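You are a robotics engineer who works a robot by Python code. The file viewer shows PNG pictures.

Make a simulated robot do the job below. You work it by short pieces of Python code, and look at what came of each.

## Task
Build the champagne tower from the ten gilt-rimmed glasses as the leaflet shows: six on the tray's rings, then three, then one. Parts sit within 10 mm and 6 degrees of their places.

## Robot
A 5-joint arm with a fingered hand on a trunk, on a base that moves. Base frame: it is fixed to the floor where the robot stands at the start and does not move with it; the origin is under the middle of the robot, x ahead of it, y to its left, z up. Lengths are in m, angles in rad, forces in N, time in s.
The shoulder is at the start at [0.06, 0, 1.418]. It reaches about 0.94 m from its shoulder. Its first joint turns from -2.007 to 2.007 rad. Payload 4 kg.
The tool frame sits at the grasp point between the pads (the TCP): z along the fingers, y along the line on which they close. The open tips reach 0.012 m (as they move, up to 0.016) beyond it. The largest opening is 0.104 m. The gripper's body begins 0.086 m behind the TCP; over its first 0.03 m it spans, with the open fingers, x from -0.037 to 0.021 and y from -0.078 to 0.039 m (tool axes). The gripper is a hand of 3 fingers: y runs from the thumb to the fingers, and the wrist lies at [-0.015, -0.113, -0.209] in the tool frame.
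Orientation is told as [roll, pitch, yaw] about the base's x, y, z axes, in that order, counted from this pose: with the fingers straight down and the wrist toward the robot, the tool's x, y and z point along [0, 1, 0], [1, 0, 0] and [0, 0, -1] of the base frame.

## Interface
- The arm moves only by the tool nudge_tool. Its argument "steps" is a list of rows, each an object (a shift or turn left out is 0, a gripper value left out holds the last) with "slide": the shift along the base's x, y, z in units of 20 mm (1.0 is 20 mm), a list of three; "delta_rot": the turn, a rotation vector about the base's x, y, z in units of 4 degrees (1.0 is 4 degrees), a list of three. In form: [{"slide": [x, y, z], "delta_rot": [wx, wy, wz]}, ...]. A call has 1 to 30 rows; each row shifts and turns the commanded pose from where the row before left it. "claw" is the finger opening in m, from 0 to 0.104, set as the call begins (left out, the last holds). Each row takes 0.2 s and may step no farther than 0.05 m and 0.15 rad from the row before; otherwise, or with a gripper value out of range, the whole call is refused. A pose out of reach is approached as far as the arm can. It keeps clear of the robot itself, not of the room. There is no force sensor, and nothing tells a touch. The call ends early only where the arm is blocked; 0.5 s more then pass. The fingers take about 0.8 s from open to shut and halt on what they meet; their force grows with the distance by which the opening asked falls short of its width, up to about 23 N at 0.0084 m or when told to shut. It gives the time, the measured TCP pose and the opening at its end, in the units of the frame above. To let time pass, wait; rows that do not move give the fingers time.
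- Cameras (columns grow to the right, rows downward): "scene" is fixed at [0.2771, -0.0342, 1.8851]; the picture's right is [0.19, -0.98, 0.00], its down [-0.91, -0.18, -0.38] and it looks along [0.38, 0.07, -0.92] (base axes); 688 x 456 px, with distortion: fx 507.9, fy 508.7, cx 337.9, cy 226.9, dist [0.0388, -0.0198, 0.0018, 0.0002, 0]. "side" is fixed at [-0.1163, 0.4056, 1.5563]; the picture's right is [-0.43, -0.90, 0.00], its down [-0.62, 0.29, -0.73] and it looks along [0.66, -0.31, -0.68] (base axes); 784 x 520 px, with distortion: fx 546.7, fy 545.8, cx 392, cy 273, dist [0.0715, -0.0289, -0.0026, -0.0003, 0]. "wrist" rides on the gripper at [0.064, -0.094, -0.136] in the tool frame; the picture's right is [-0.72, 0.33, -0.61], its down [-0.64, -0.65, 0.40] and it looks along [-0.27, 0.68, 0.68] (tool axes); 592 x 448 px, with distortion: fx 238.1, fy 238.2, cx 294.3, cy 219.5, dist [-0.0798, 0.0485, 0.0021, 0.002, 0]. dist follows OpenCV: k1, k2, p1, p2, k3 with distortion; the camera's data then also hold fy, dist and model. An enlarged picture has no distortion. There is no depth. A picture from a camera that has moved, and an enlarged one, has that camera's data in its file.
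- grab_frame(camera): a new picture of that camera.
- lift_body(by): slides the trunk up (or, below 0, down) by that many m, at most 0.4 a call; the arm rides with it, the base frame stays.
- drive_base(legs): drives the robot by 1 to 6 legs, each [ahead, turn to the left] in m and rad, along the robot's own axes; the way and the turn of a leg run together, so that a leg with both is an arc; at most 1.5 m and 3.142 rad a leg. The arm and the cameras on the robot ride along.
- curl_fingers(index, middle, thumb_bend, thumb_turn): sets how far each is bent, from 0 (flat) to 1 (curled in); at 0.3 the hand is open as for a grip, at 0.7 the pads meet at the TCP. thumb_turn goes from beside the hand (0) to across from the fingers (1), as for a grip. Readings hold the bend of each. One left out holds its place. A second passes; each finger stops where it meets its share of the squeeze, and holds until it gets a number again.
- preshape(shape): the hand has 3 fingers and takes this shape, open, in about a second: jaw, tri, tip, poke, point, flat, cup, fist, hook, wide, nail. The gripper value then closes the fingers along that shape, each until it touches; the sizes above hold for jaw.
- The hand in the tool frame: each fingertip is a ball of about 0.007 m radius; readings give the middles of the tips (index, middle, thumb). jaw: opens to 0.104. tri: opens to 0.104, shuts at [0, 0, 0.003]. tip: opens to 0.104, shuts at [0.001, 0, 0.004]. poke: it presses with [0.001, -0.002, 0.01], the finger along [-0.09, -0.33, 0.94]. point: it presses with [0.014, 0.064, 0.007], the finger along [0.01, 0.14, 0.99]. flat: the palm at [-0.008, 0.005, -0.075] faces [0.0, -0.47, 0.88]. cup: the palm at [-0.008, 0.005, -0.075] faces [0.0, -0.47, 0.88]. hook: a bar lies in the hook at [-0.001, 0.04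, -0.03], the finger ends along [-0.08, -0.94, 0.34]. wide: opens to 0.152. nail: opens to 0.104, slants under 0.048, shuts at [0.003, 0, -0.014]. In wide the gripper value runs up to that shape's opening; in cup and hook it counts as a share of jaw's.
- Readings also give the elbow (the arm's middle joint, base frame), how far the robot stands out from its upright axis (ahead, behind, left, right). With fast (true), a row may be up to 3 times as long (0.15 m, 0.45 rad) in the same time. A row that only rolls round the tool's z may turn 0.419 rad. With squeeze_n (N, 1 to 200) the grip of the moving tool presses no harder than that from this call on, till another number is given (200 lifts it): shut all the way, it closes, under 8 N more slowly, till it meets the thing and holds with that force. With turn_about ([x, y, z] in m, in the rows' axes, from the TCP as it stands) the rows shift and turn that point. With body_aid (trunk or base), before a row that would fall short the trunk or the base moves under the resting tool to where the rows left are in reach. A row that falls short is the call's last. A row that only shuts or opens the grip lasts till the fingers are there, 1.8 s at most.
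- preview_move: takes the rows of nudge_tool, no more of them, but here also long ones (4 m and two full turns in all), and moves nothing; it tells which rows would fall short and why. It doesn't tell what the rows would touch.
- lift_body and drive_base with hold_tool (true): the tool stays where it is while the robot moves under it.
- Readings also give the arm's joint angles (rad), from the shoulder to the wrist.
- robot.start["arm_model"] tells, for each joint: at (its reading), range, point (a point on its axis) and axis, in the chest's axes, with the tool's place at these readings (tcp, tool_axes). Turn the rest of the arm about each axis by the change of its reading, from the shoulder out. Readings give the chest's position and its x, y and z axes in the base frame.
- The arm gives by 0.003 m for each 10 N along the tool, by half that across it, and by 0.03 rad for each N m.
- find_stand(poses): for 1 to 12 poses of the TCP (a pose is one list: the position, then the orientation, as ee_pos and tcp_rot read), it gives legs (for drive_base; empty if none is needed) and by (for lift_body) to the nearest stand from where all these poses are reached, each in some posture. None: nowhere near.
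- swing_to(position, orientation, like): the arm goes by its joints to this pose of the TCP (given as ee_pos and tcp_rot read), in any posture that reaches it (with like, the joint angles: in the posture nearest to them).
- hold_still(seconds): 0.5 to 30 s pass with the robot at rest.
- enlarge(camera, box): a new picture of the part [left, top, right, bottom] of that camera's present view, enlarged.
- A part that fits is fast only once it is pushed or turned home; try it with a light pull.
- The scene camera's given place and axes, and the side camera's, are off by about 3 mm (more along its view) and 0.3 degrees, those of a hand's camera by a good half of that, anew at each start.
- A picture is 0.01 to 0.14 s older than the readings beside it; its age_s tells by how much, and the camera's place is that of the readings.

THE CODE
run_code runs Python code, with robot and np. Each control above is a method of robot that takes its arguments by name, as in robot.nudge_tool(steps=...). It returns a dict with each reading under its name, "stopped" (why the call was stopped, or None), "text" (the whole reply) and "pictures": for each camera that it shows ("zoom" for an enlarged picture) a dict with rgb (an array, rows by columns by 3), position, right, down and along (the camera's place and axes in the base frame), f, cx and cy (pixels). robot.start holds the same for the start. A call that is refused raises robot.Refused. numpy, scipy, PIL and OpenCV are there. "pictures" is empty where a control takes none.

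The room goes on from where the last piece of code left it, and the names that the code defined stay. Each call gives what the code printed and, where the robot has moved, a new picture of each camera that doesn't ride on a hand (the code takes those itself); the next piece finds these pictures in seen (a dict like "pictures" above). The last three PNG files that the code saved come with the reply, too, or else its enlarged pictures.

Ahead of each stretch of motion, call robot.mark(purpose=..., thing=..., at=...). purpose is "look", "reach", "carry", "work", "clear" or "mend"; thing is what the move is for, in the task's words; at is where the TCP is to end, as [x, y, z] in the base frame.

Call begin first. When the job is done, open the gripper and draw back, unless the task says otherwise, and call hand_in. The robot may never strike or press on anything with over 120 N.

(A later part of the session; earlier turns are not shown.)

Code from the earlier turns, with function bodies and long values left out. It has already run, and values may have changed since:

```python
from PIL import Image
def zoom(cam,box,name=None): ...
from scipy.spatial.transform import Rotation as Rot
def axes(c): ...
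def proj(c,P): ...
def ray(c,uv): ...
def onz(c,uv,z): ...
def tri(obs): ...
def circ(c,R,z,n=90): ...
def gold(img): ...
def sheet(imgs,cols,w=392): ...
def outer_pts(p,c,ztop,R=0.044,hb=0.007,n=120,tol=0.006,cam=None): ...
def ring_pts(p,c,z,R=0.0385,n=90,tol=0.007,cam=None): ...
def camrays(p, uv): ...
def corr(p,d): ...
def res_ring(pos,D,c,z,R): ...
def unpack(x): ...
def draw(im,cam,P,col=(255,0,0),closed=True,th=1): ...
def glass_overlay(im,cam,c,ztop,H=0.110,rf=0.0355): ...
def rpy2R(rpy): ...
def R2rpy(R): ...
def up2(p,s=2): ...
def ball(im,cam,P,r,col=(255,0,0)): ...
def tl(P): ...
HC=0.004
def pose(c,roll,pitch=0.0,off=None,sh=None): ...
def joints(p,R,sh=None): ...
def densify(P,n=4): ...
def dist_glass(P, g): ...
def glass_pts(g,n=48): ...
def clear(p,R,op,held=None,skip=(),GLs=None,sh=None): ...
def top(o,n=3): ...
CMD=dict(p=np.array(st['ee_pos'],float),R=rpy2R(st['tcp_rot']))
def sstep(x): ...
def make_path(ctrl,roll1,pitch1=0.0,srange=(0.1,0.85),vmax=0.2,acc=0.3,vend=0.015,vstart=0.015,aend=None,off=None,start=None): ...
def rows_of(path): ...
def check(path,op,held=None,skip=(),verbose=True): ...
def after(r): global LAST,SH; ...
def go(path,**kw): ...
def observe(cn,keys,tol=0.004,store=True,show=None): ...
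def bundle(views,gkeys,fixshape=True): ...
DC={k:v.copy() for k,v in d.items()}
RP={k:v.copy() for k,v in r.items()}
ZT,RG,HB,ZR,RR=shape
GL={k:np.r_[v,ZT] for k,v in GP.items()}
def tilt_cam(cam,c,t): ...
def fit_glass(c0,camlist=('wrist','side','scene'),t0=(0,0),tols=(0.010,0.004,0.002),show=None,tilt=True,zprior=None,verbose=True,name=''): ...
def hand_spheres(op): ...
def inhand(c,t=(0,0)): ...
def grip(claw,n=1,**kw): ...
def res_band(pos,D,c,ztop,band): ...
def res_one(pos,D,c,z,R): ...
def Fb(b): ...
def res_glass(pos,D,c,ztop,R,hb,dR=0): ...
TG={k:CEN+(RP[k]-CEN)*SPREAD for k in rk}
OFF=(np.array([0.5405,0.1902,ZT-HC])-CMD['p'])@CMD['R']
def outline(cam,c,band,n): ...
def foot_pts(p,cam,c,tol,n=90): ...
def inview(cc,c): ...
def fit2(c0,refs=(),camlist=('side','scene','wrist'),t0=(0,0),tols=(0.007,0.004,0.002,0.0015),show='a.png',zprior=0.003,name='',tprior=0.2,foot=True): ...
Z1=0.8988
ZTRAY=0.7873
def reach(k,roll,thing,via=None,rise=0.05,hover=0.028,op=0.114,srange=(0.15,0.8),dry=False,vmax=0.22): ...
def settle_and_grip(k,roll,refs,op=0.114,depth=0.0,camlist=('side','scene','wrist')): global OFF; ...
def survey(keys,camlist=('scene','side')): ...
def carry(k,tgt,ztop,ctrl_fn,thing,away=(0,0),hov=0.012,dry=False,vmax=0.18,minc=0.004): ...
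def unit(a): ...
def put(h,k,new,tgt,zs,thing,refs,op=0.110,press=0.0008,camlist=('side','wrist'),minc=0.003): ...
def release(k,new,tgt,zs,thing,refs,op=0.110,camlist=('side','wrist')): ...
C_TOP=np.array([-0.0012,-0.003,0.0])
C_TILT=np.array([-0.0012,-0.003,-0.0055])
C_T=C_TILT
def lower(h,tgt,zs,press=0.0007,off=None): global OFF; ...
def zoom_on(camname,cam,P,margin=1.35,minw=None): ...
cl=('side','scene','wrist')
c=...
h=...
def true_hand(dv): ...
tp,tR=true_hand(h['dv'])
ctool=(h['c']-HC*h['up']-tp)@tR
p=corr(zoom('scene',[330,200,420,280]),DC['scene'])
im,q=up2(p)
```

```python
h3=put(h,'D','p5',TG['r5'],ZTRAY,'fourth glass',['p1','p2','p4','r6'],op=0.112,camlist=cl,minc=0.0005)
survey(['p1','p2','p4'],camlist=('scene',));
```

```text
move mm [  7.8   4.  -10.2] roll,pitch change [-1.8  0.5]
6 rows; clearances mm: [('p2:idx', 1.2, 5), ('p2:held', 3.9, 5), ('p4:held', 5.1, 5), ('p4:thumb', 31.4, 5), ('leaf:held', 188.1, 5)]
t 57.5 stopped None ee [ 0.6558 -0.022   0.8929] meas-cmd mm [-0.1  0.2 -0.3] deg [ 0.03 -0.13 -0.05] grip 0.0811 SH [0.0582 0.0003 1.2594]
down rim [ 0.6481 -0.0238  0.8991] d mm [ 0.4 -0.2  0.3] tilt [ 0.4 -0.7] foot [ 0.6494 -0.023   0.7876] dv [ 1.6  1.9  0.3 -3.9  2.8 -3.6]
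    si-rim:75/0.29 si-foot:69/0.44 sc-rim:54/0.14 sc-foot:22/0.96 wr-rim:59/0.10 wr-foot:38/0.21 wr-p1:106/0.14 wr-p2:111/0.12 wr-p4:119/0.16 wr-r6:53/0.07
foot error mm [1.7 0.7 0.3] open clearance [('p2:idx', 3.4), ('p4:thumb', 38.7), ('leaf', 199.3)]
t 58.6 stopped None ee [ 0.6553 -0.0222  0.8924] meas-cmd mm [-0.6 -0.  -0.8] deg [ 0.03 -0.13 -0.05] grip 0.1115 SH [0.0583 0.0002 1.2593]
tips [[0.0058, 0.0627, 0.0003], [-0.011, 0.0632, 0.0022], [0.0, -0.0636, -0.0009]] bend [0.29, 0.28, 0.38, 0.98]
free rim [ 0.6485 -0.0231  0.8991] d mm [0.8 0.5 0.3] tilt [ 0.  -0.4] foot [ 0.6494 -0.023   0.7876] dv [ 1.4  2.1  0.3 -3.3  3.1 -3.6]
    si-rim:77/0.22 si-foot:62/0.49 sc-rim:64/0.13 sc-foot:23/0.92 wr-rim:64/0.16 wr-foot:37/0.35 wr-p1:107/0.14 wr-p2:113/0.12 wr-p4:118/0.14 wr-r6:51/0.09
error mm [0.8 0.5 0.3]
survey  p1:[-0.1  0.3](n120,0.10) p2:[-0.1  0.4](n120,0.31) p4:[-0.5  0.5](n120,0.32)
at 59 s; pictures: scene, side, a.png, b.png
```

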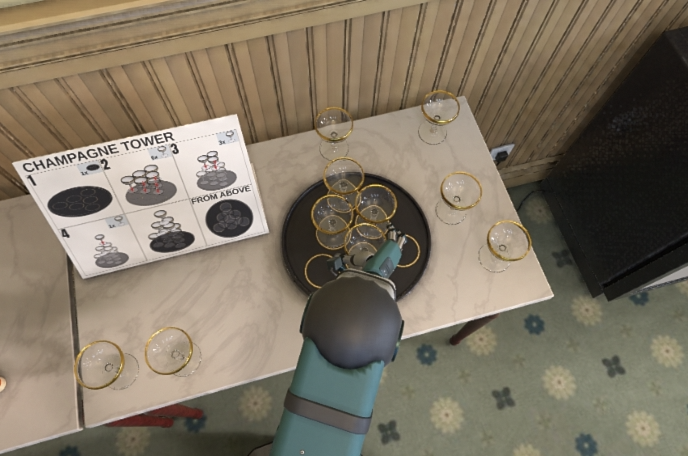

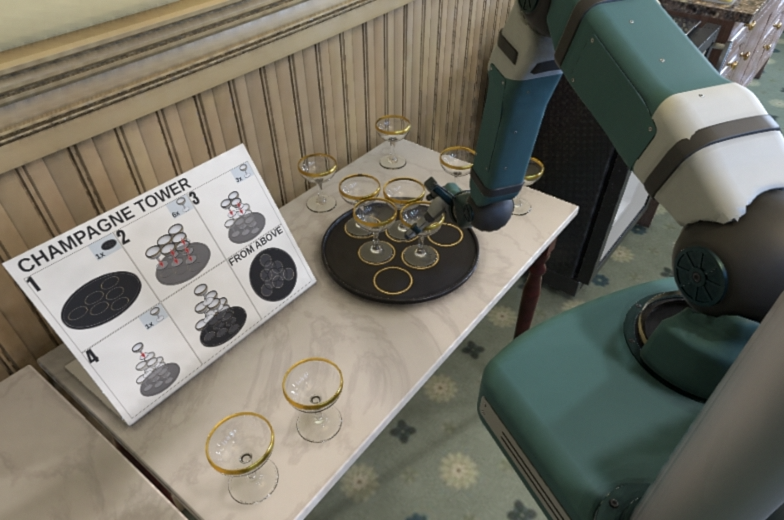

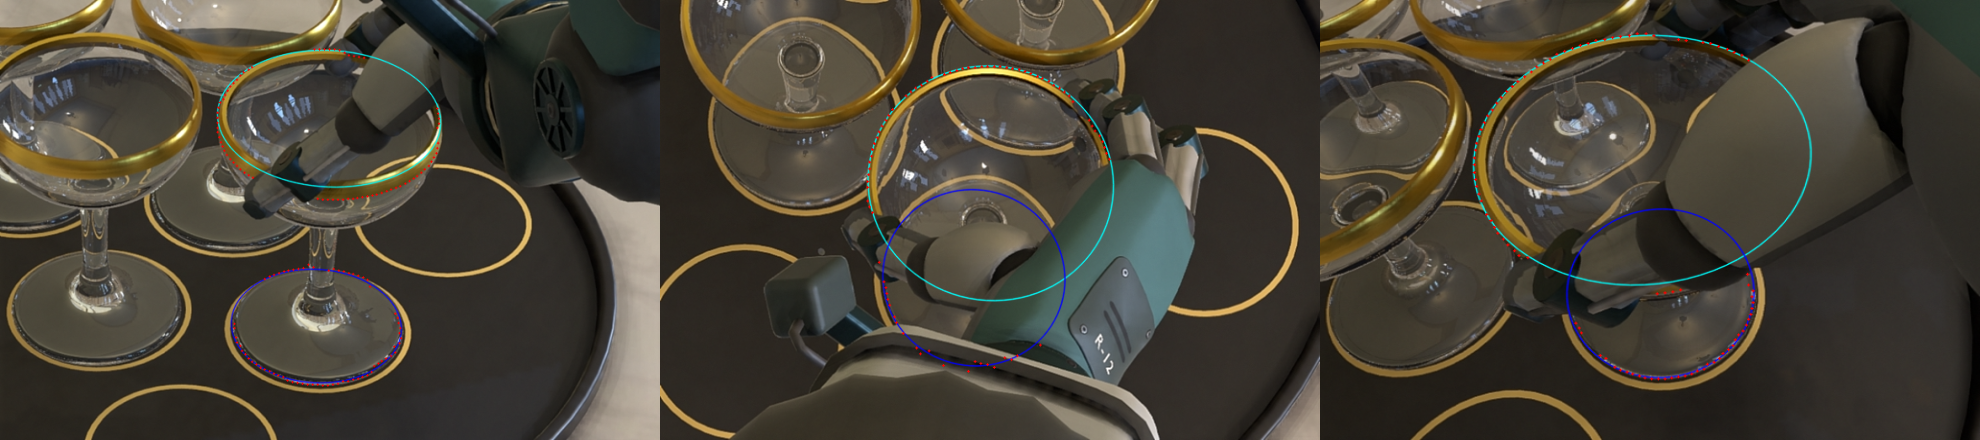

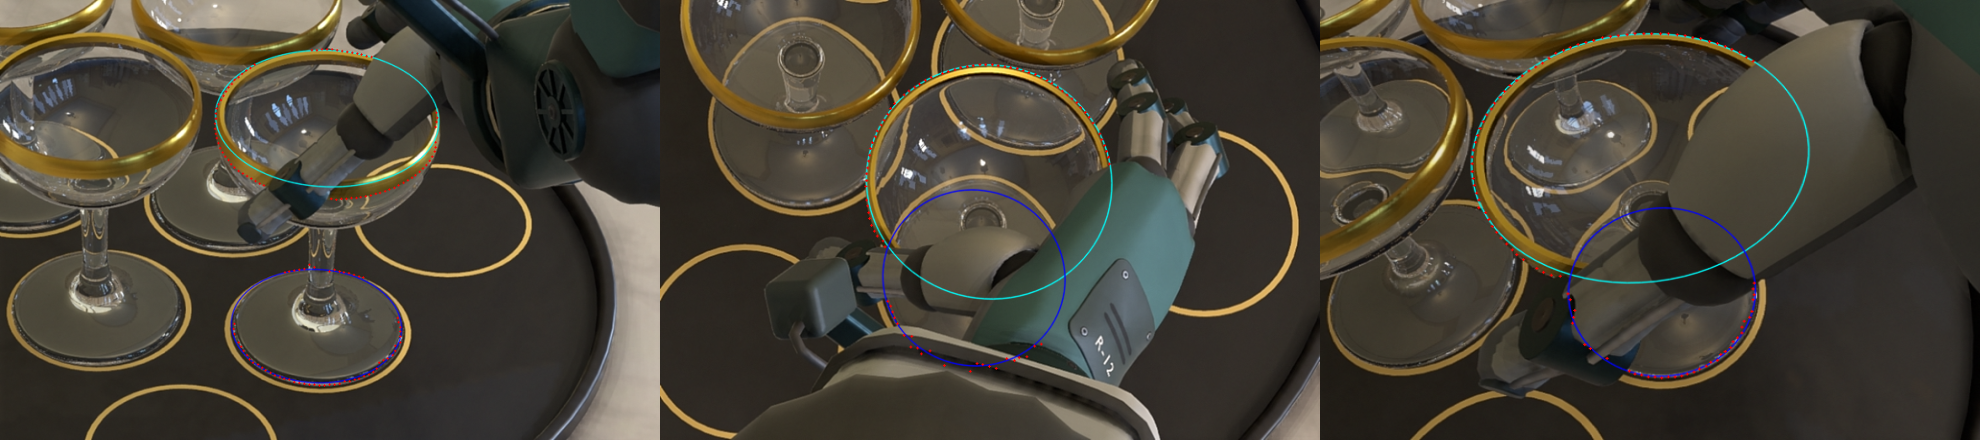

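```python
def reach(k,roll,thing,via=None,rise=0.05,hover=0.028,op=0.114,srange=(0.15,0.8),dry=False,vmax=0.22,back=0.5,pitch=0.0):
    c0=CMD['p']+CMD['R']@C_T; c1=GL[k]-(0,0,HC)
    b=-CMD['R'][:,2].copy(); b[2]=0; b=b*back      # drift back along the fingers
    ctrl=[c0+(0,0,rise*0.6)+b*rise*0.6,c0+(0,0,rise+0.02)+b*(rise+0.02)]+([np.array(v) for v in via] if via else [])+[np.r_[c1[:2],c1[2]+hover+0.05],c1+(0,0,hover+0.012),c1+(0,0,hover)]
    path=make_path(ctrl,np.radians(roll),np.radians(pitch),srange=srange,vmax=vmax,acc=0.3)
    m=check(path,op); pv=robot.preview_move(steps=rows_of(path))['text']; print(pv.split('fingertips')[0])
    if dry or m<0.001 or not pv.startswith('every row'): return False
    robot.mark(purpose='reach',thing=thing,at=[float(v) for v in pose(c1,np.radians(roll))[0]])
    go(path); return True
C_T=C_TOP
if reach('B',0,'fifth glass',back=1.0):
    h=settle_and_grip('B',0,['p4','p5','r6','A'])
survey(['p1','p2','p4','p5','r6','r3'],camlist=('scene',));
```

```text
23 rows; clearances mm: [('p5:thumb', 6.4, 0), ('p2:idx', 7.0, 0), ('p5:mid', 20.0, 2), ('B:thumb', 22.0, 22), ('p4:thumb', 41.6, 0)]
every row is in reach

t 63.7 stopped None ee [0.3652 0.3083 0.9134] meas-cmd mm [-0.6 -0.9 -2.2] deg [-0.16  0.17  0.11] grip 0.1115 SH [0.0582 0.0004 1.2594]
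check B rim [0.3644 0.3062 0.8917] d mm [-0.  -0.   0.1] tilt [ 0.1 -0.1] foot [0.3646 0.3064 0.7802] dv [ 0.4 -1.2  0.3  0.  -1.1  0.4]
    si-rim:91/0.13 si-foot:66/0.21 sc-rim:49/0.10 sc-foot:42/0.39 wr-rim:77/0.12 wr-foot:51/0.13 wr-r6:73/0.04 wr-A:120/0.16
4 rows; clearances mm: [('B:thumb', 7.7, 3), ('A:idx', 62.2, 3), ('leaf', 186.1, 3)]
t 64.9 stopped None ee [0.3667 0.3097 0.8866] meas-cmd mm [ 0.9  0.5 -1. ] deg [-0.16  0.17  0.14] grip 0.1115 SH [0.0583 0.0003 1.2593]
t 66.5 stopped None ee [0.3666 0.3098 0.8867] meas-cmd mm [ 0.8  0.6 -0.9] deg [-0.08  0.08  0.14] grip 0.0812 SH [0.0583 0.0004 1.2593]
tips [[0.005, 0.045, 0.0042], [-0.012, 0.0455, 0.0047], [0.0002, -0.0498, 0.003]] bend [0.41, 0.41, 0.38, 0.99]
gripped rim [0.3648 0.306  0.892 ] d mm [ 0.3 -0.3  0.3] tilt [-0.1  0.3] foot [0.3642 0.3058 0.7805] dv [-0.1 -0.7 -0.2 -0.6 -1.3  0.4]
    si-rim:75/0.15 si-foot:66/0.20 sc-rim:44/0.10 sc-foot:38/0.42 wr-rim:66/0.19 wr-foot:54/0.15 wr-r6:66/0.04 wr-A:120/0.16
OFF [-1.6024 -2.989  -0.3425]
survey  p1:[-0.1  0.3](n120,0.10) p2:[-0.   0.4](n119,0.30) p4:[-0.5  0.4](n120,0.32) p5:[-0.2 -0. ](n118,0.32) r6:[-0.   0.1](n90,0.03) r3:[ 0.1 -0.1](n86,0.04)
at 66 s; pictures: scene, side, a.png, b.png
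```

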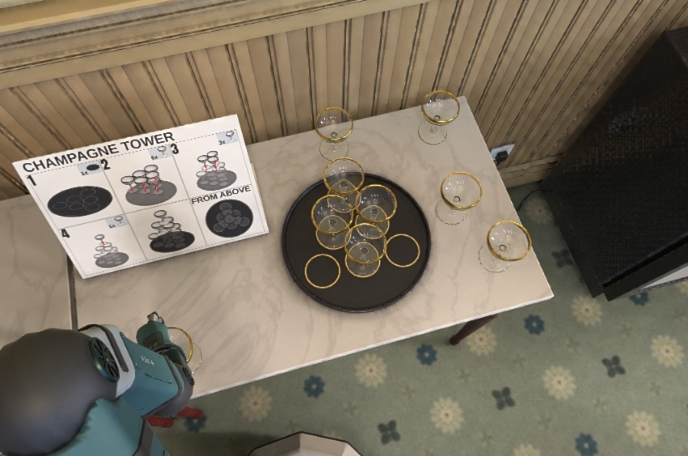

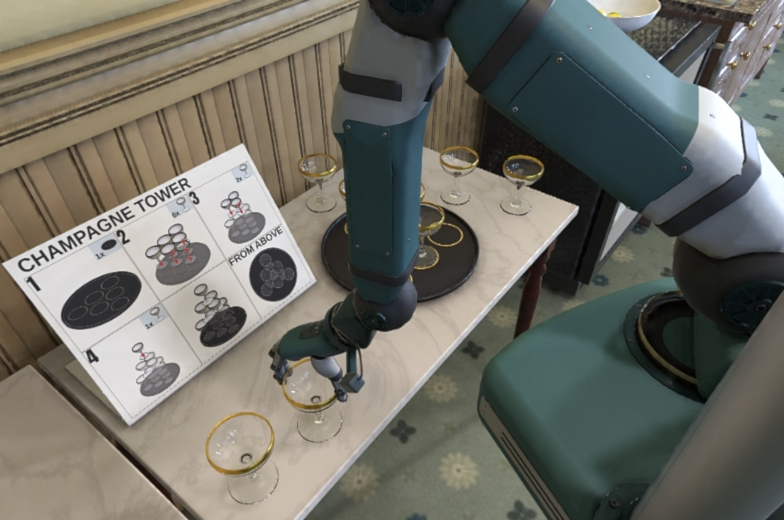

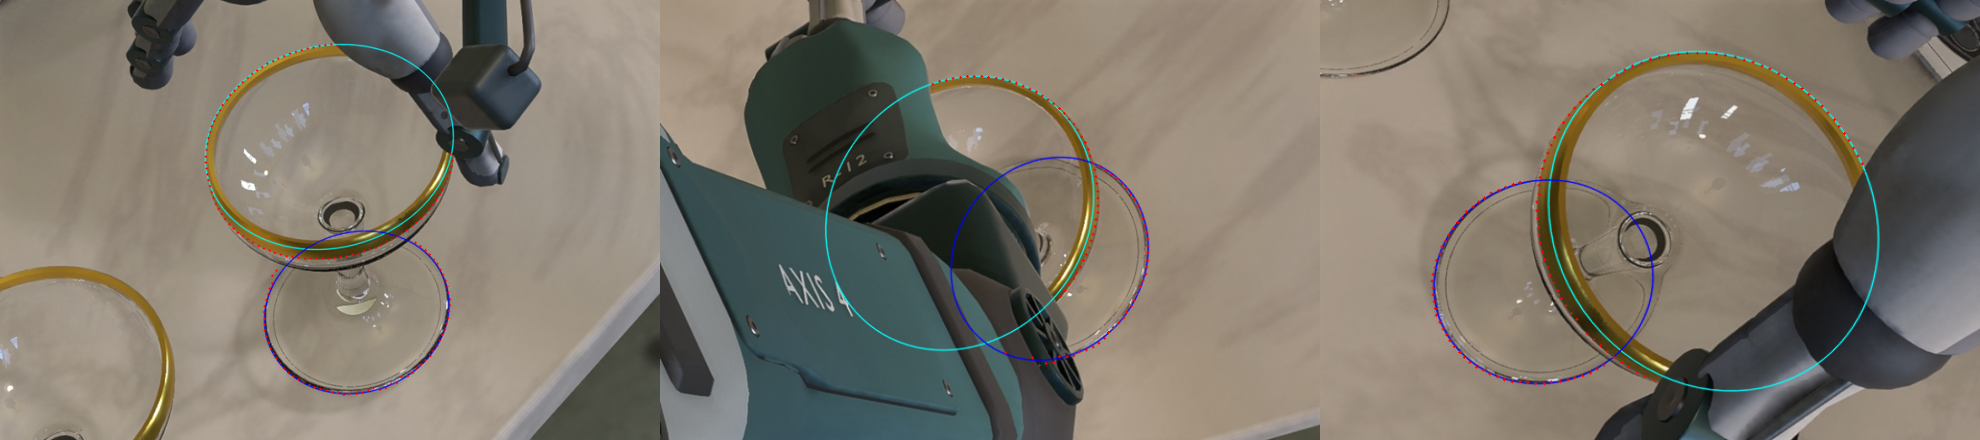

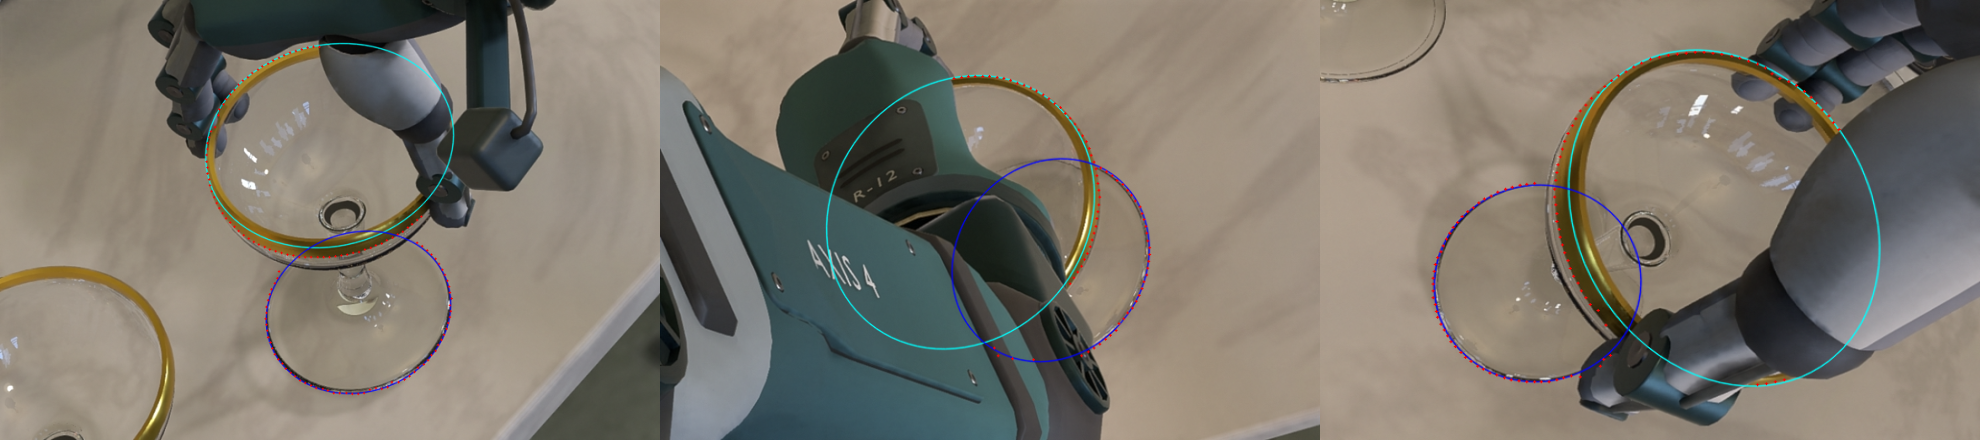

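```python
c=carry('B',TG['r3'],Z1,lambda c0,c1:[c0+(0,0,0.025),c0+(0.02,-0.025,0.065),(0.49,0.10,0.95),(0.535,-0.12,0.95),c1+(-0.05,-0.05,0.04),c1+np.r_[0.015*unit(255),0.015]],'fifth glass to its ring',away=0.006*unit(266))
if c is not None:
    h=fit2(c,refs=['p2','p5','p4','p1'],name='held',tols=(0.01,0.006,0.004,0.002,0.0015),camlist=('side','wrist')); print('target',TG['r3'],ZTRAY)
```

```text
26 rows; clearances mm: [('p2:held', 12.4, 25), ('p5:held', 12.9, 25), ('p5:thumb', 27.8, 25), ('p2:idx', 37.2, 25), ('A:held', 40.2, 0)]
every row is in reach
t 72.0 stopped None ee [ 0.6927 -0.1151  0.9064] meas-cmd mm [-0.4 -1.3 -0.1] deg [ 0.04 -0.07 -0.14] grip 0.0815 SH [0.0585 0.0001 1.2593]
[[0.0062, 0.0441, 0.005], [-0.012, 0.0455, 0.0047], [-0.0003, -0.0502, 0.0025]]
held rim [ 0.6874 -0.1163  0.9112] d mm [-2.4 -1.5  0.4] tilt [0.7 0.8] foot [ 0.6859 -0.1149  0.7997] dv [-1.8  0.2  0.5 -1.9 -0.6 -3.4]
    si-rim:93/0.22 si-foot:67/0.20 wr-rim:67/0.23 wr-foot:40/0.77 wr-p2:120/0.13 wr-p5:89/0.12 wr-p4:51/0.10 wr-p1:120/0.18
target [ 0.6902 -0.1088] 0.7873
at 72 s; pictures: scene, side, a.png
```

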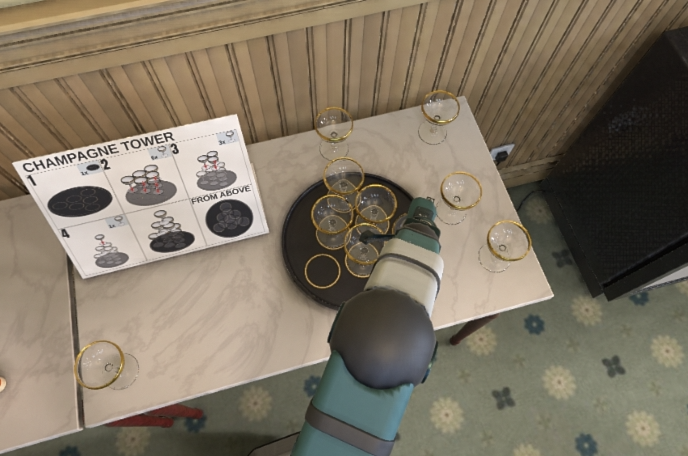

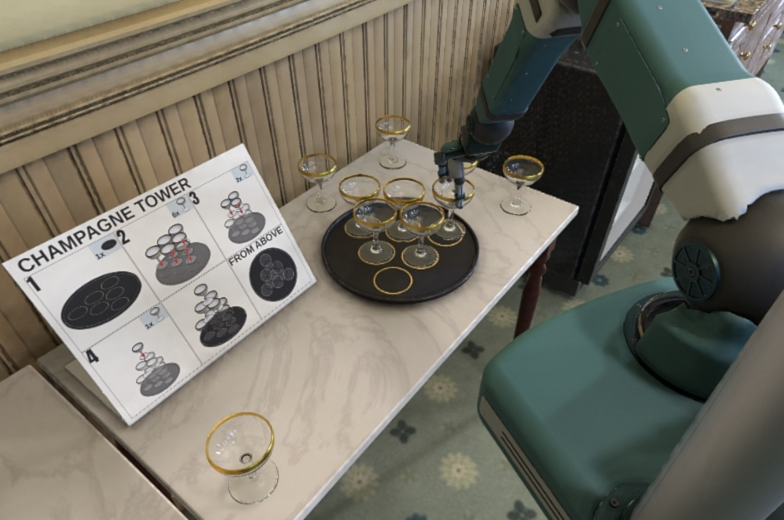

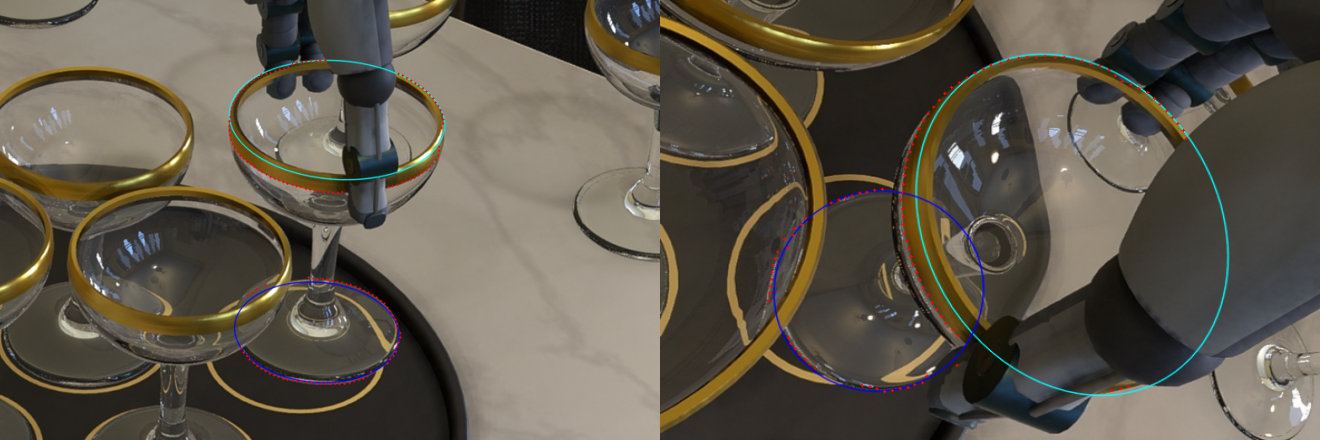

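```python
h3=put(h,'B','p3',TG['r3'],ZTRAY,'fifth glass',['p2','p5','p1'],op=0.112,minc=0.002)
```

```text
move mm [  2.9   7.4 -13.2] roll,pitch change [-0.5 -0.9]
6 rows; clearances mm: [('p2:held', 3.4, 4), ('p5:held', 6.1, 4), ('p5:thumb', 20.3, 5), ('p2:idx', 27.1, 5), ('I:mid', 51.8, 0)]
t 73.4 stopped None ee [ 0.6974 -0.1072  0.8938] meas-cmd mm [ 1.5 -0.9  0.5] deg [-0.17 -0.08  0.06] grip 0.0811 SH [0.058  0.0001 1.2594]
down rim [ 0.6908 -0.109   0.8993] d mm [ 0.5 -0.2  0.5] tilt [-0.1 -0.2] foot [ 0.6912 -0.1093  0.7878] dv [-1.  -0.2  0.1 -2.1 -0.1 -3. ]
    si-rim:87/0.26 si-foot:55/0.28 wr-rim:68/0.30 wr-foot:40/0.31 wr-p2:120/0.19 wr-p5:96/0.10 wr-p1:111/0.14
foot error mm [ 1.  -0.5  0.5] open clearance [('p5:thumb', 20.0), ('p2:idx', 29.9), ('I:mid', 45.7)]
t 74.7 stopped None ee [ 0.6954 -0.1063  0.8915] meas-cmd mm [-0.5  0.  -1.8] deg [-0.15  0.03  0.06] grip 0.1131 SH [0.0582 0.0001 1.2593]
tips [[0.0055, 0.0615, 0.0008], [-0.0104, 0.0628, 0.0027], [-0.0001, -0.0632, -0.0013]] bend [0.29, 0.28, 0.38, 1.0]
free rim [ 0.6911 -0.1094  0.8989] d mm [ 0.8 -0.6  0.1] tilt [ 0.2 -0.2] foot [ 0.6915 -0.1091  0.7874] dv [-0.8  0.8  0.1 -2.  -0.1 -3.1]
    si-rim:84/0.24 si-foot:65/0.24 wr-rim:67/0.20 wr-foot:38/0.29 wr-p2:120/0.20 wr-p5:94/0.10 wr-p1:105/0.13
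error mm [ 0.8 -0.6  0.1]
at 75 s; pictures: scene, side, a.png, b.png
```

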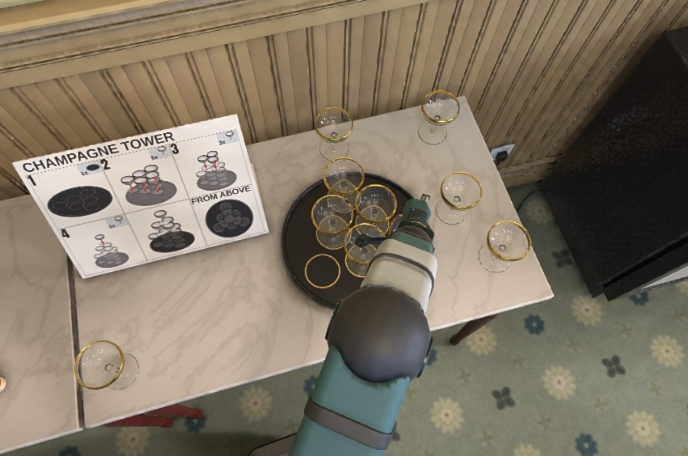

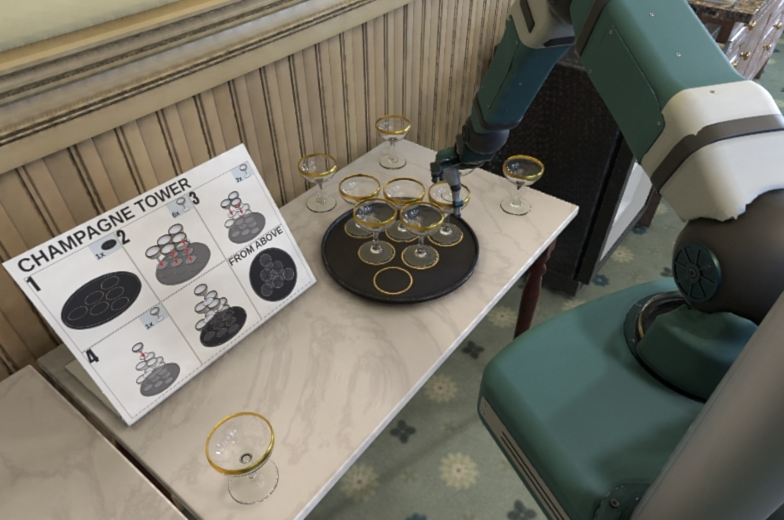

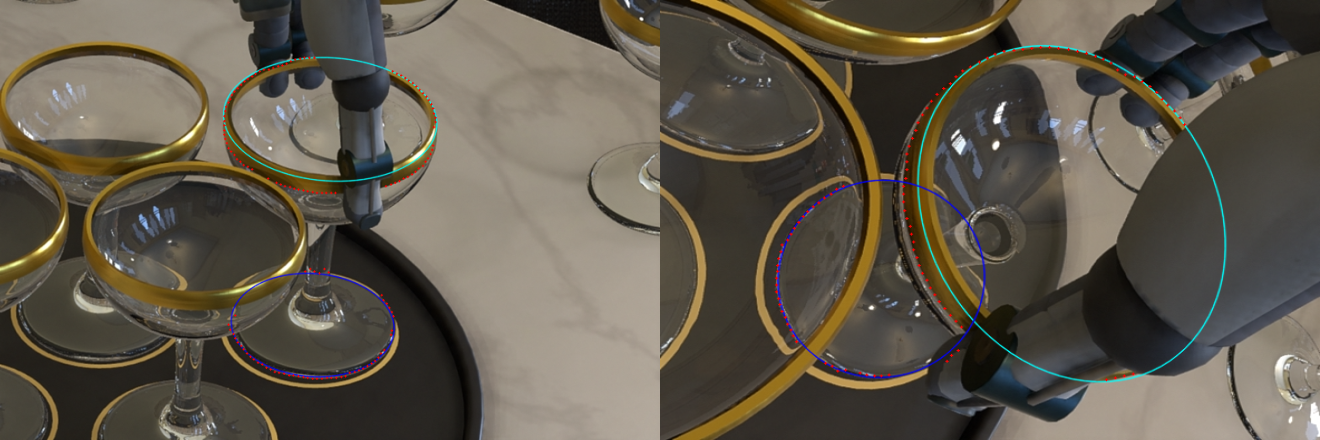

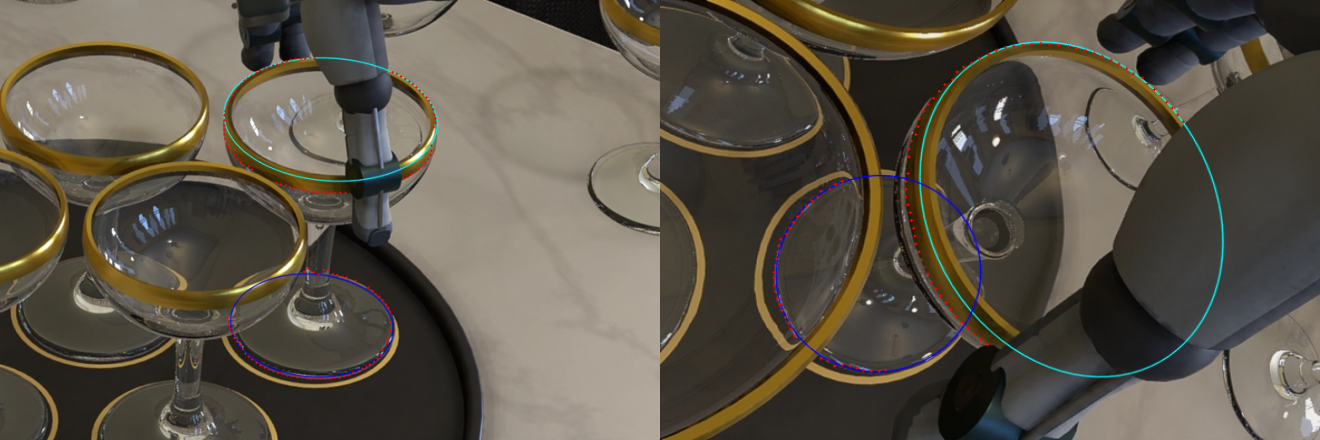

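```python
C_T=C_TILT
p,R=pose(np.r_[TG['r6'],Z1-HC],np.radians(-36)); print([top(clear(p,R,op),2) for op in (0.08,0.1,0.112)])
if reach('A',-36,'sixth glass',hover=0.035,via=[(0.54,0.19,0.975)]):
    h=settle_and_grip('A',-36,[])
survey(['p1','p2','p3','p4','p5','r6'],camlist=('scene',));
```

```text
[[('p4:mid', 7.0), ('p5:thumb', 33.0)], [('p4:mid', 7.0), ('p5:thumb', 36.3)], [('p4:mid', 8.8), ('p5:thumb', 39.7)]]
27 rows; clearances mm: [('p3:thumb', 7.5, 0), ('p5:thumb', 20.4, 0), ('A:thumb', 23.3, 26), ('A:idx', 28.5, 25), ('p3:mid', 29.9, 2)]
every row is in reach

t 80.5 stopped None ee [0.3184 0.4271 0.9156] meas-cmd mm [ 0.9 -1.4 -1.9] deg [-0.07  0.07  0.06] grip 0.1131 SH [0.0582 0.0004 1.2594]
check A rim [0.3158 0.4251 0.892 ] d mm [-0.  -0.1  0.4] tilt [ 0.1 -0.1] foot [0.3159 0.4254 0.7805] dv [ 1.3 -1.3  0.5  1.   0.8 -0.1]
    si-rim:53/0.11 si-foot:61/0.31 sc-rim:76/0.12 sc-foot:50/0.49 wr-rim:120/0.14 wr-foot:86/0.15
5 rows; clearances mm: [('A:thumb', 5.3, 4), ('leaf', 214.3, 4)]
t 81.9 stopped None ee [0.3197 0.4285 0.8815] meas-cmd mm [ 2.2 -0.  -1. ] deg [-0.07  0.07  0.08] grip 0.1131 SH [0.0583 0.0004 1.2594]
t 83.5 stopped None ee [0.3194 0.4285 0.8816] meas-cmd mm [ 1.9 -0.  -0.9] deg [-0.07  0.07  0.08] grip 0.0805 SH [0.0582 0.0003 1.2593]
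tips [[0.006, 0.0446, 0.0031], [-0.0103, 0.0455, 0.0041], [0.0005, -0.05, 0.003]] bend [0.41, 0.41, 0.38, 0.98]
gripped rim [0.3145 0.4267 0.8923] d mm [-1.3  1.5  0.6] tilt [-0.3 -0.1] foot [0.3146 0.4262 0.7808] dv [ 0.2 -1.  -0.6  0.6  0.7  0.1]
    si-rim:67/0.15 si-foot:61/0.29 sc-rim:65/0.18 sc-foot:51/0.44 wr-rim:69/0.12 wr-foot:88/0.15
OFF [-0.7356 -1.3799 -6.6137]
survey  p1:[-0.1  0.3](n120,0.09) p2:[-0.1  0.4](n120,0.32) p3:[0.  0.4](n120,0.25) p4:[-0.5  0.4](n120,0.31) p5:[-0.2 -0. ](n119,0.37) r6:[-0.   0.1](n90,0.03)
at 84 s; pictures: scene, side, a.png, b.png
```

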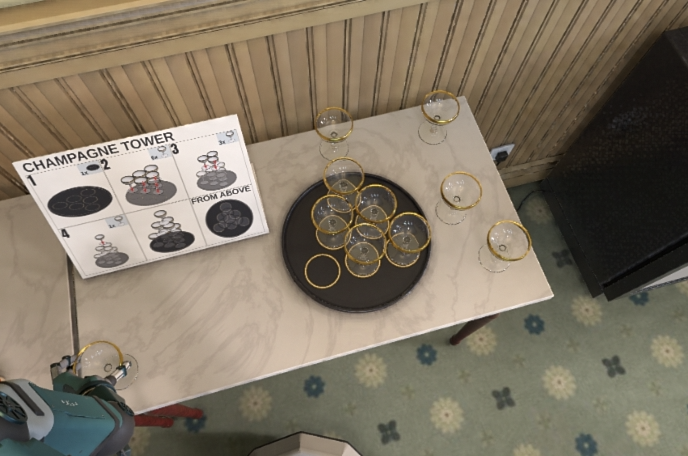

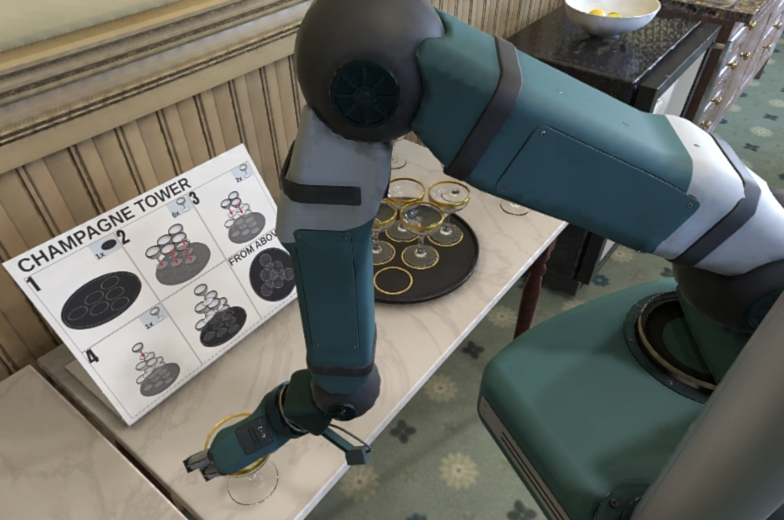

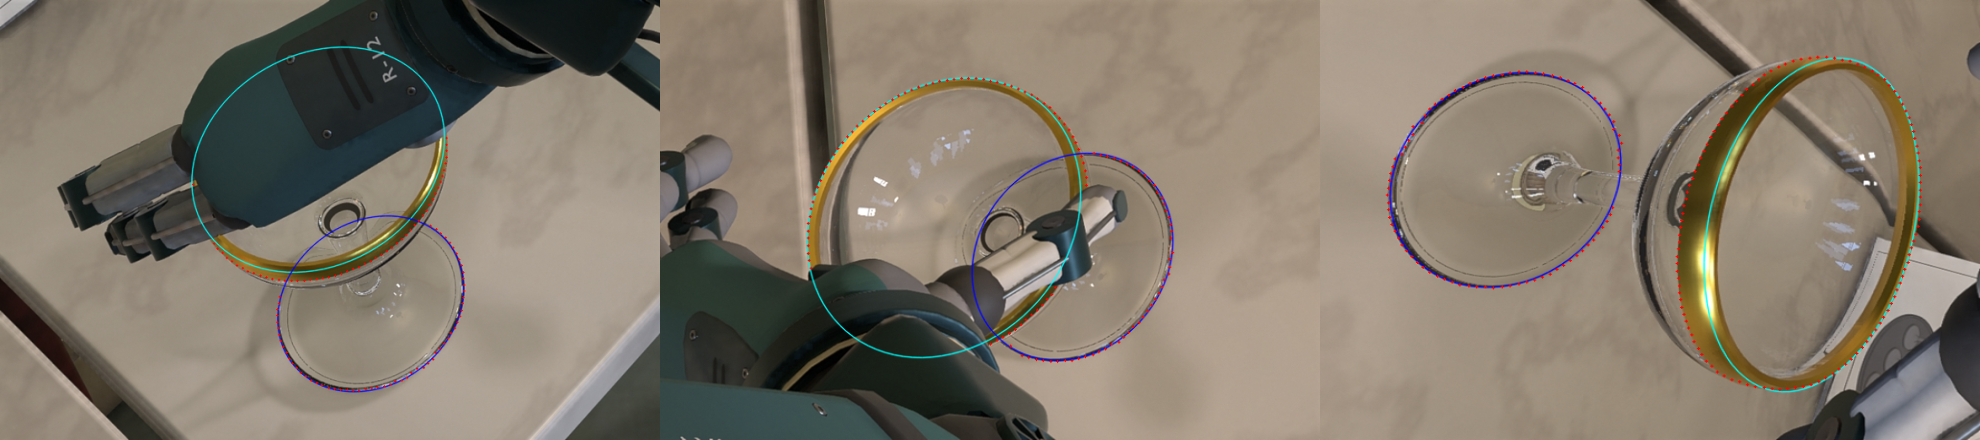

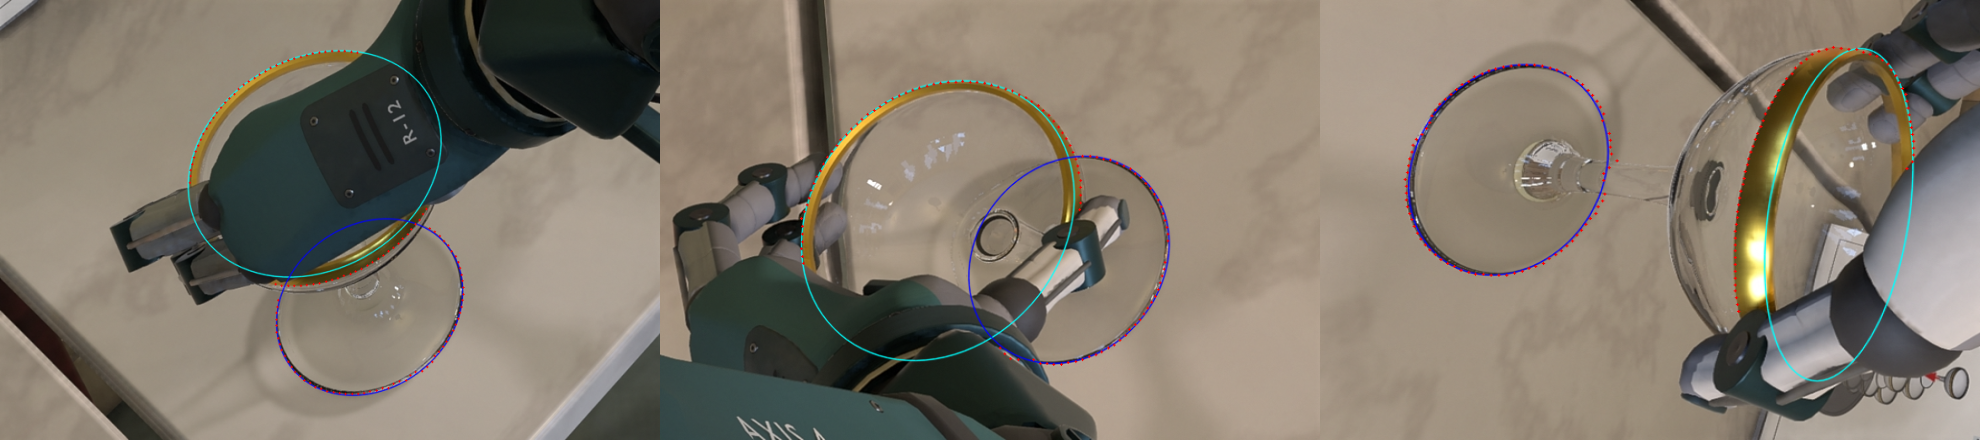

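```python
c=carry('A',TG['r6'],Z1,lambda c0,c1:[c0+(0,0,0.025),c0+(0.02,-0.02,0.065),(0.47,0.24,0.955),c1+np.r_[0.08*unit(140),0.05],c1+np.r_[0.015*unit(146),0.02]],'sixth glass to its ring',away=0.007*unit(150))
if c is not None:
    h=fit2(c,refs=['p4','p5','p3'],name='held',tols=(0.01,0.006,0.004,0.002,0.0015)); print('target',TG['r6'],ZTRAY)
```

```text
21 rows; clearances mm: [('p5:held', 12.1, 20), ('p4:mid', 13.7, 20), ('p4:held', 14.3, 20), ('p5:thumb', 39.4, 20), ('leaf:held', 118.6, 19)]
every row is in reach
t 88.2 stopped None ee [0.6025 0.0632 0.8981] meas-cmd mm [-0.1 -0.7 -2.9] deg [ 0.02 -0.15  0.07] grip 0.0818 SH [0.0584 0.0003 1.2593]
[[0.0055, 0.0446, 0.0043], [-0.0105, 0.0444, 0.0041], [0.0005, -0.05, 0.003]]
held rim [0.5991 0.0632 0.9082] d mm [-0.1 -1.9 -2.6] tilt [2.1 1.5] foot [0.5962 0.0674 0.7968] dv [-0.3 -1.1  0.4  1.5 -0.8  1.3]
    si-rim:51/0.08 si-foot:48/1.41 sc-rim:60/0.13 sc-foot:18/0.41 wr-rim:69/0.14 wr-foot:83/0.31 wr-p5:48/0.15 wr-p3:50/0.14
target [0.6053 0.0616] 0.7873
at 88 s; pictures: scene, side, a.png
```

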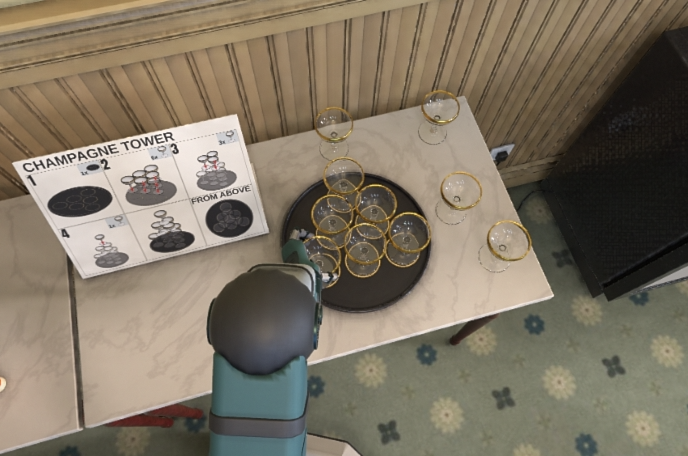

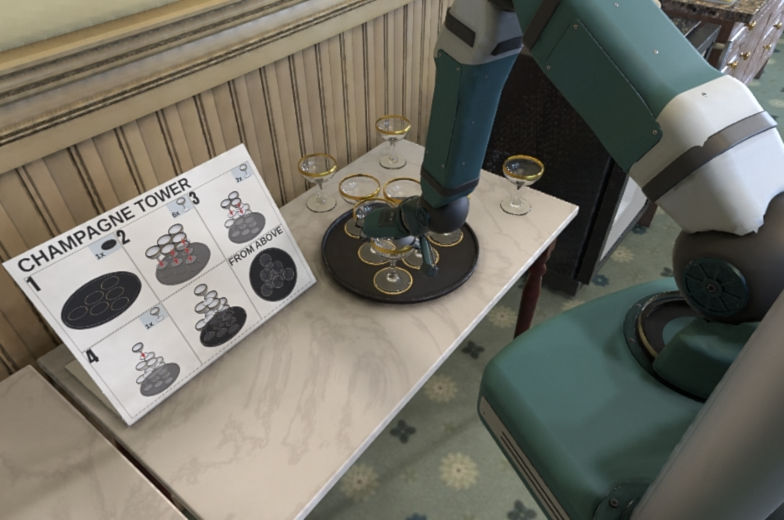

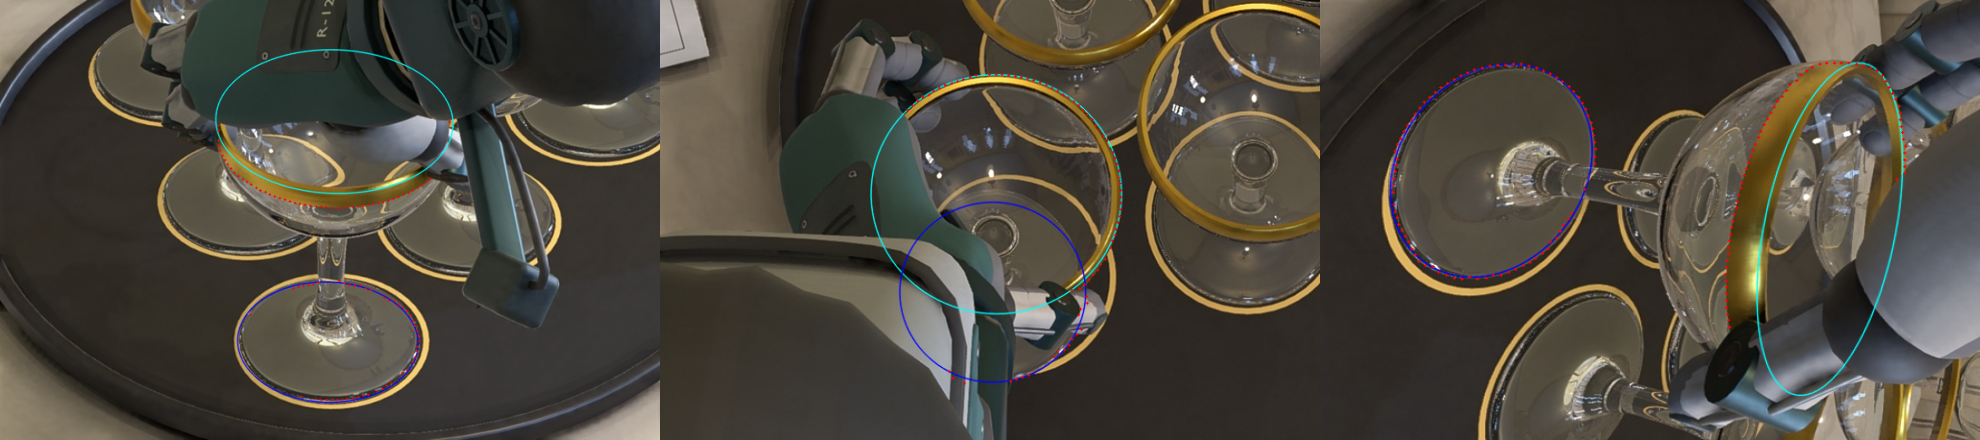

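```python
h3=put(h,'A','p6',TG['r6'],ZTRAY,'sixth glass',['p5','p3'],op=0.112,camlist=cl,minc=0.002)
```

```text
move mm [  6.3  -1.7 -10.2] roll,pitch change [-2.6  0.5]
6 rows; clearances mm: [('p5:held', 6.6, 5), ('p4:held', 6.9, 5), ('p4:mid', 8.1, 5), ('p5:thumb', 31.5, 4), ('leaf:held', 117.5, 5)]
t 89.9 stopped None ee [0.6084 0.0614 0.8898] meas-cmd mm [-0.5 -0.7 -1.1] deg [ 0.01 -0.16  0.14] grip 0.0801 SH [0.0584 0.0002 1.2593]
down rim [0.6047 0.0616 0.8985] d mm [-0.6 -0.  -0.3] tilt [0.6 1.2] foot [0.6024 0.0628 0.787 ] dv [-1.5 -1.3  0.5  1.1 -0.5 -0.1]
    si-rim:49/0.07 si-foot:45/0.37 sc-rim:61/0.17 sc-foot:16/1.26 wr-rim:65/0.11 wr-foot:27/0.48 wr-p5:47/0.19 wr-p3:34/0.19
foot error mm [-2.9  1.2 -0.3] open clearance [('p4:mid', 11.4), ('p5:thumb', 37.4), ('leaf', 113.9)]
NOT RELEASED
at 90 s; pictures: scene, side, a.png
```

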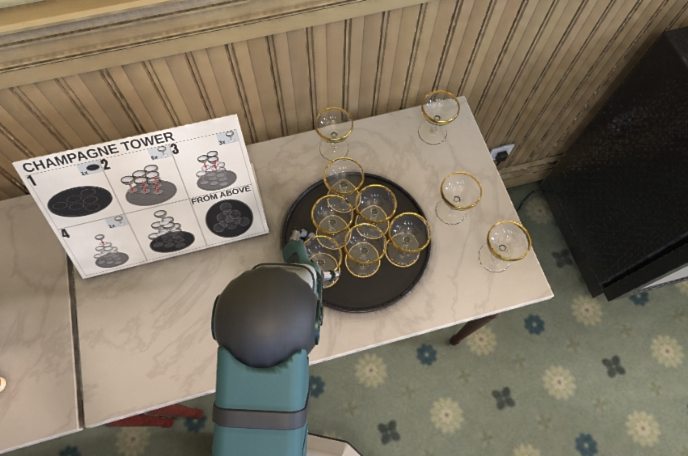

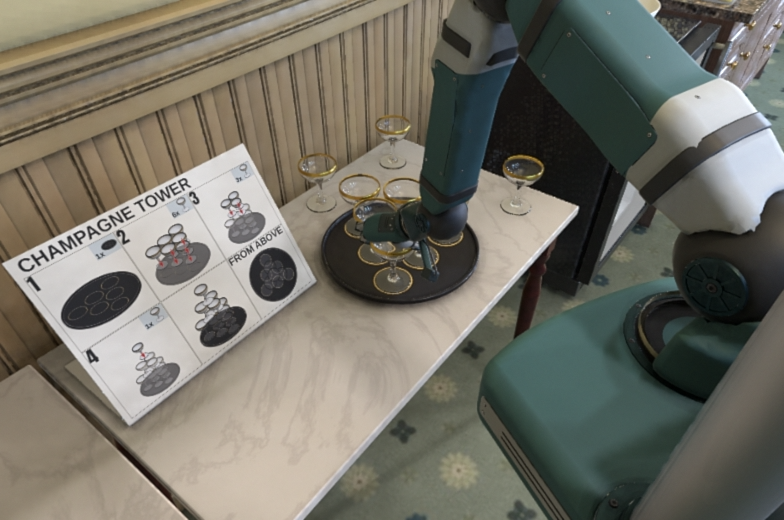

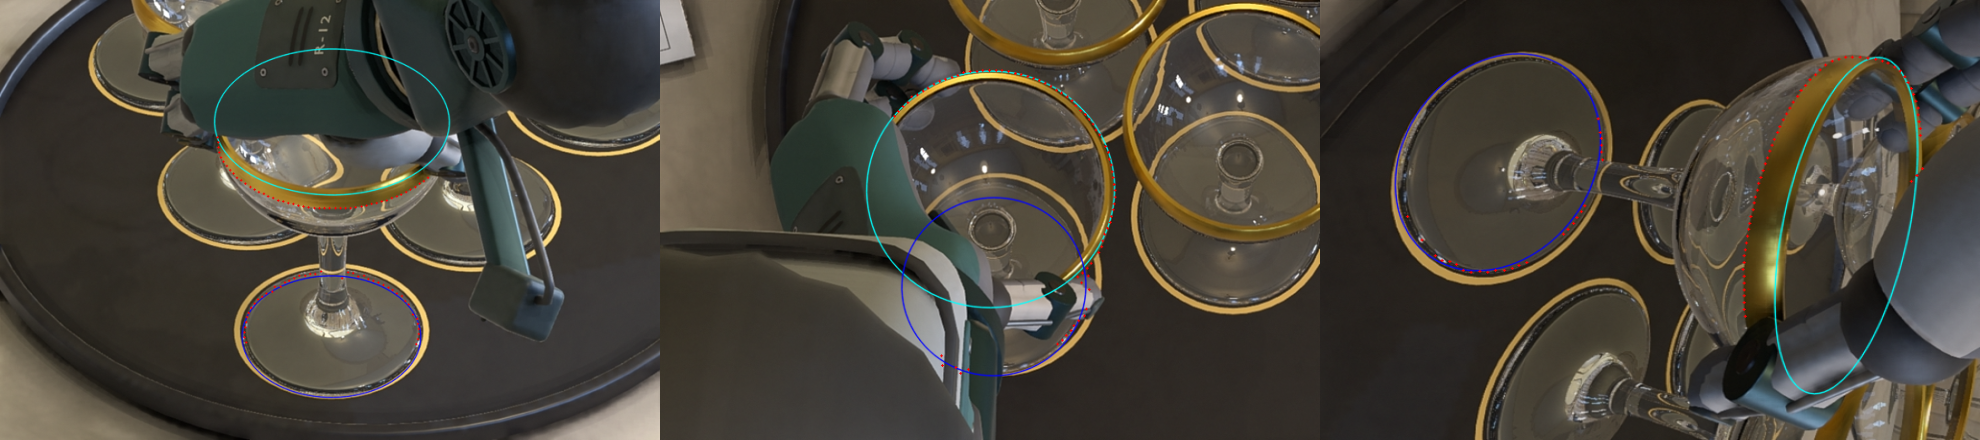

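```python
for cn,fn in (('side','a.png'),('wrist','b.png')):
    cam=corr(robot.grab_frame(camera=cn)['pictures'][cn],DC[cn])
    p=zoom_on(cn,cam,circ(RP['r6'],0.045,ZR),margin=1.2); Image.fromarray(up2(p)[0]).save(fn)
h2=fit2(h['c']*0+np.r_[0.6047,0.0616,0.8985],refs=['p5','p3'],name='down',camlist=cl,tols=(0.003,0.002,0.0015),t0=np.radians([0.6,1.2]),show=None,foot=False)
print('foot from ring centre mm',(h2['foot'][:2]-RP['r6'])*1000)
```

```text
down rim [0.6043 0.0616 0.8992] d mm [-0.4  0.   0.7] tilt [0.2 0.4] foot [0.6035 0.062  0.7877] dv [-1.3 -1.4  0.3  1.3 -1.   0.2]
    si-rim:48/0.09 sc-rim:61/0.15 wr-rim:65/0.11 wr-p5:50/0.18 wr-p3:36/0.22
foot from ring centre mm [-3.2029  1.2881]
at 90 s; pictures: a.png, b.png
```

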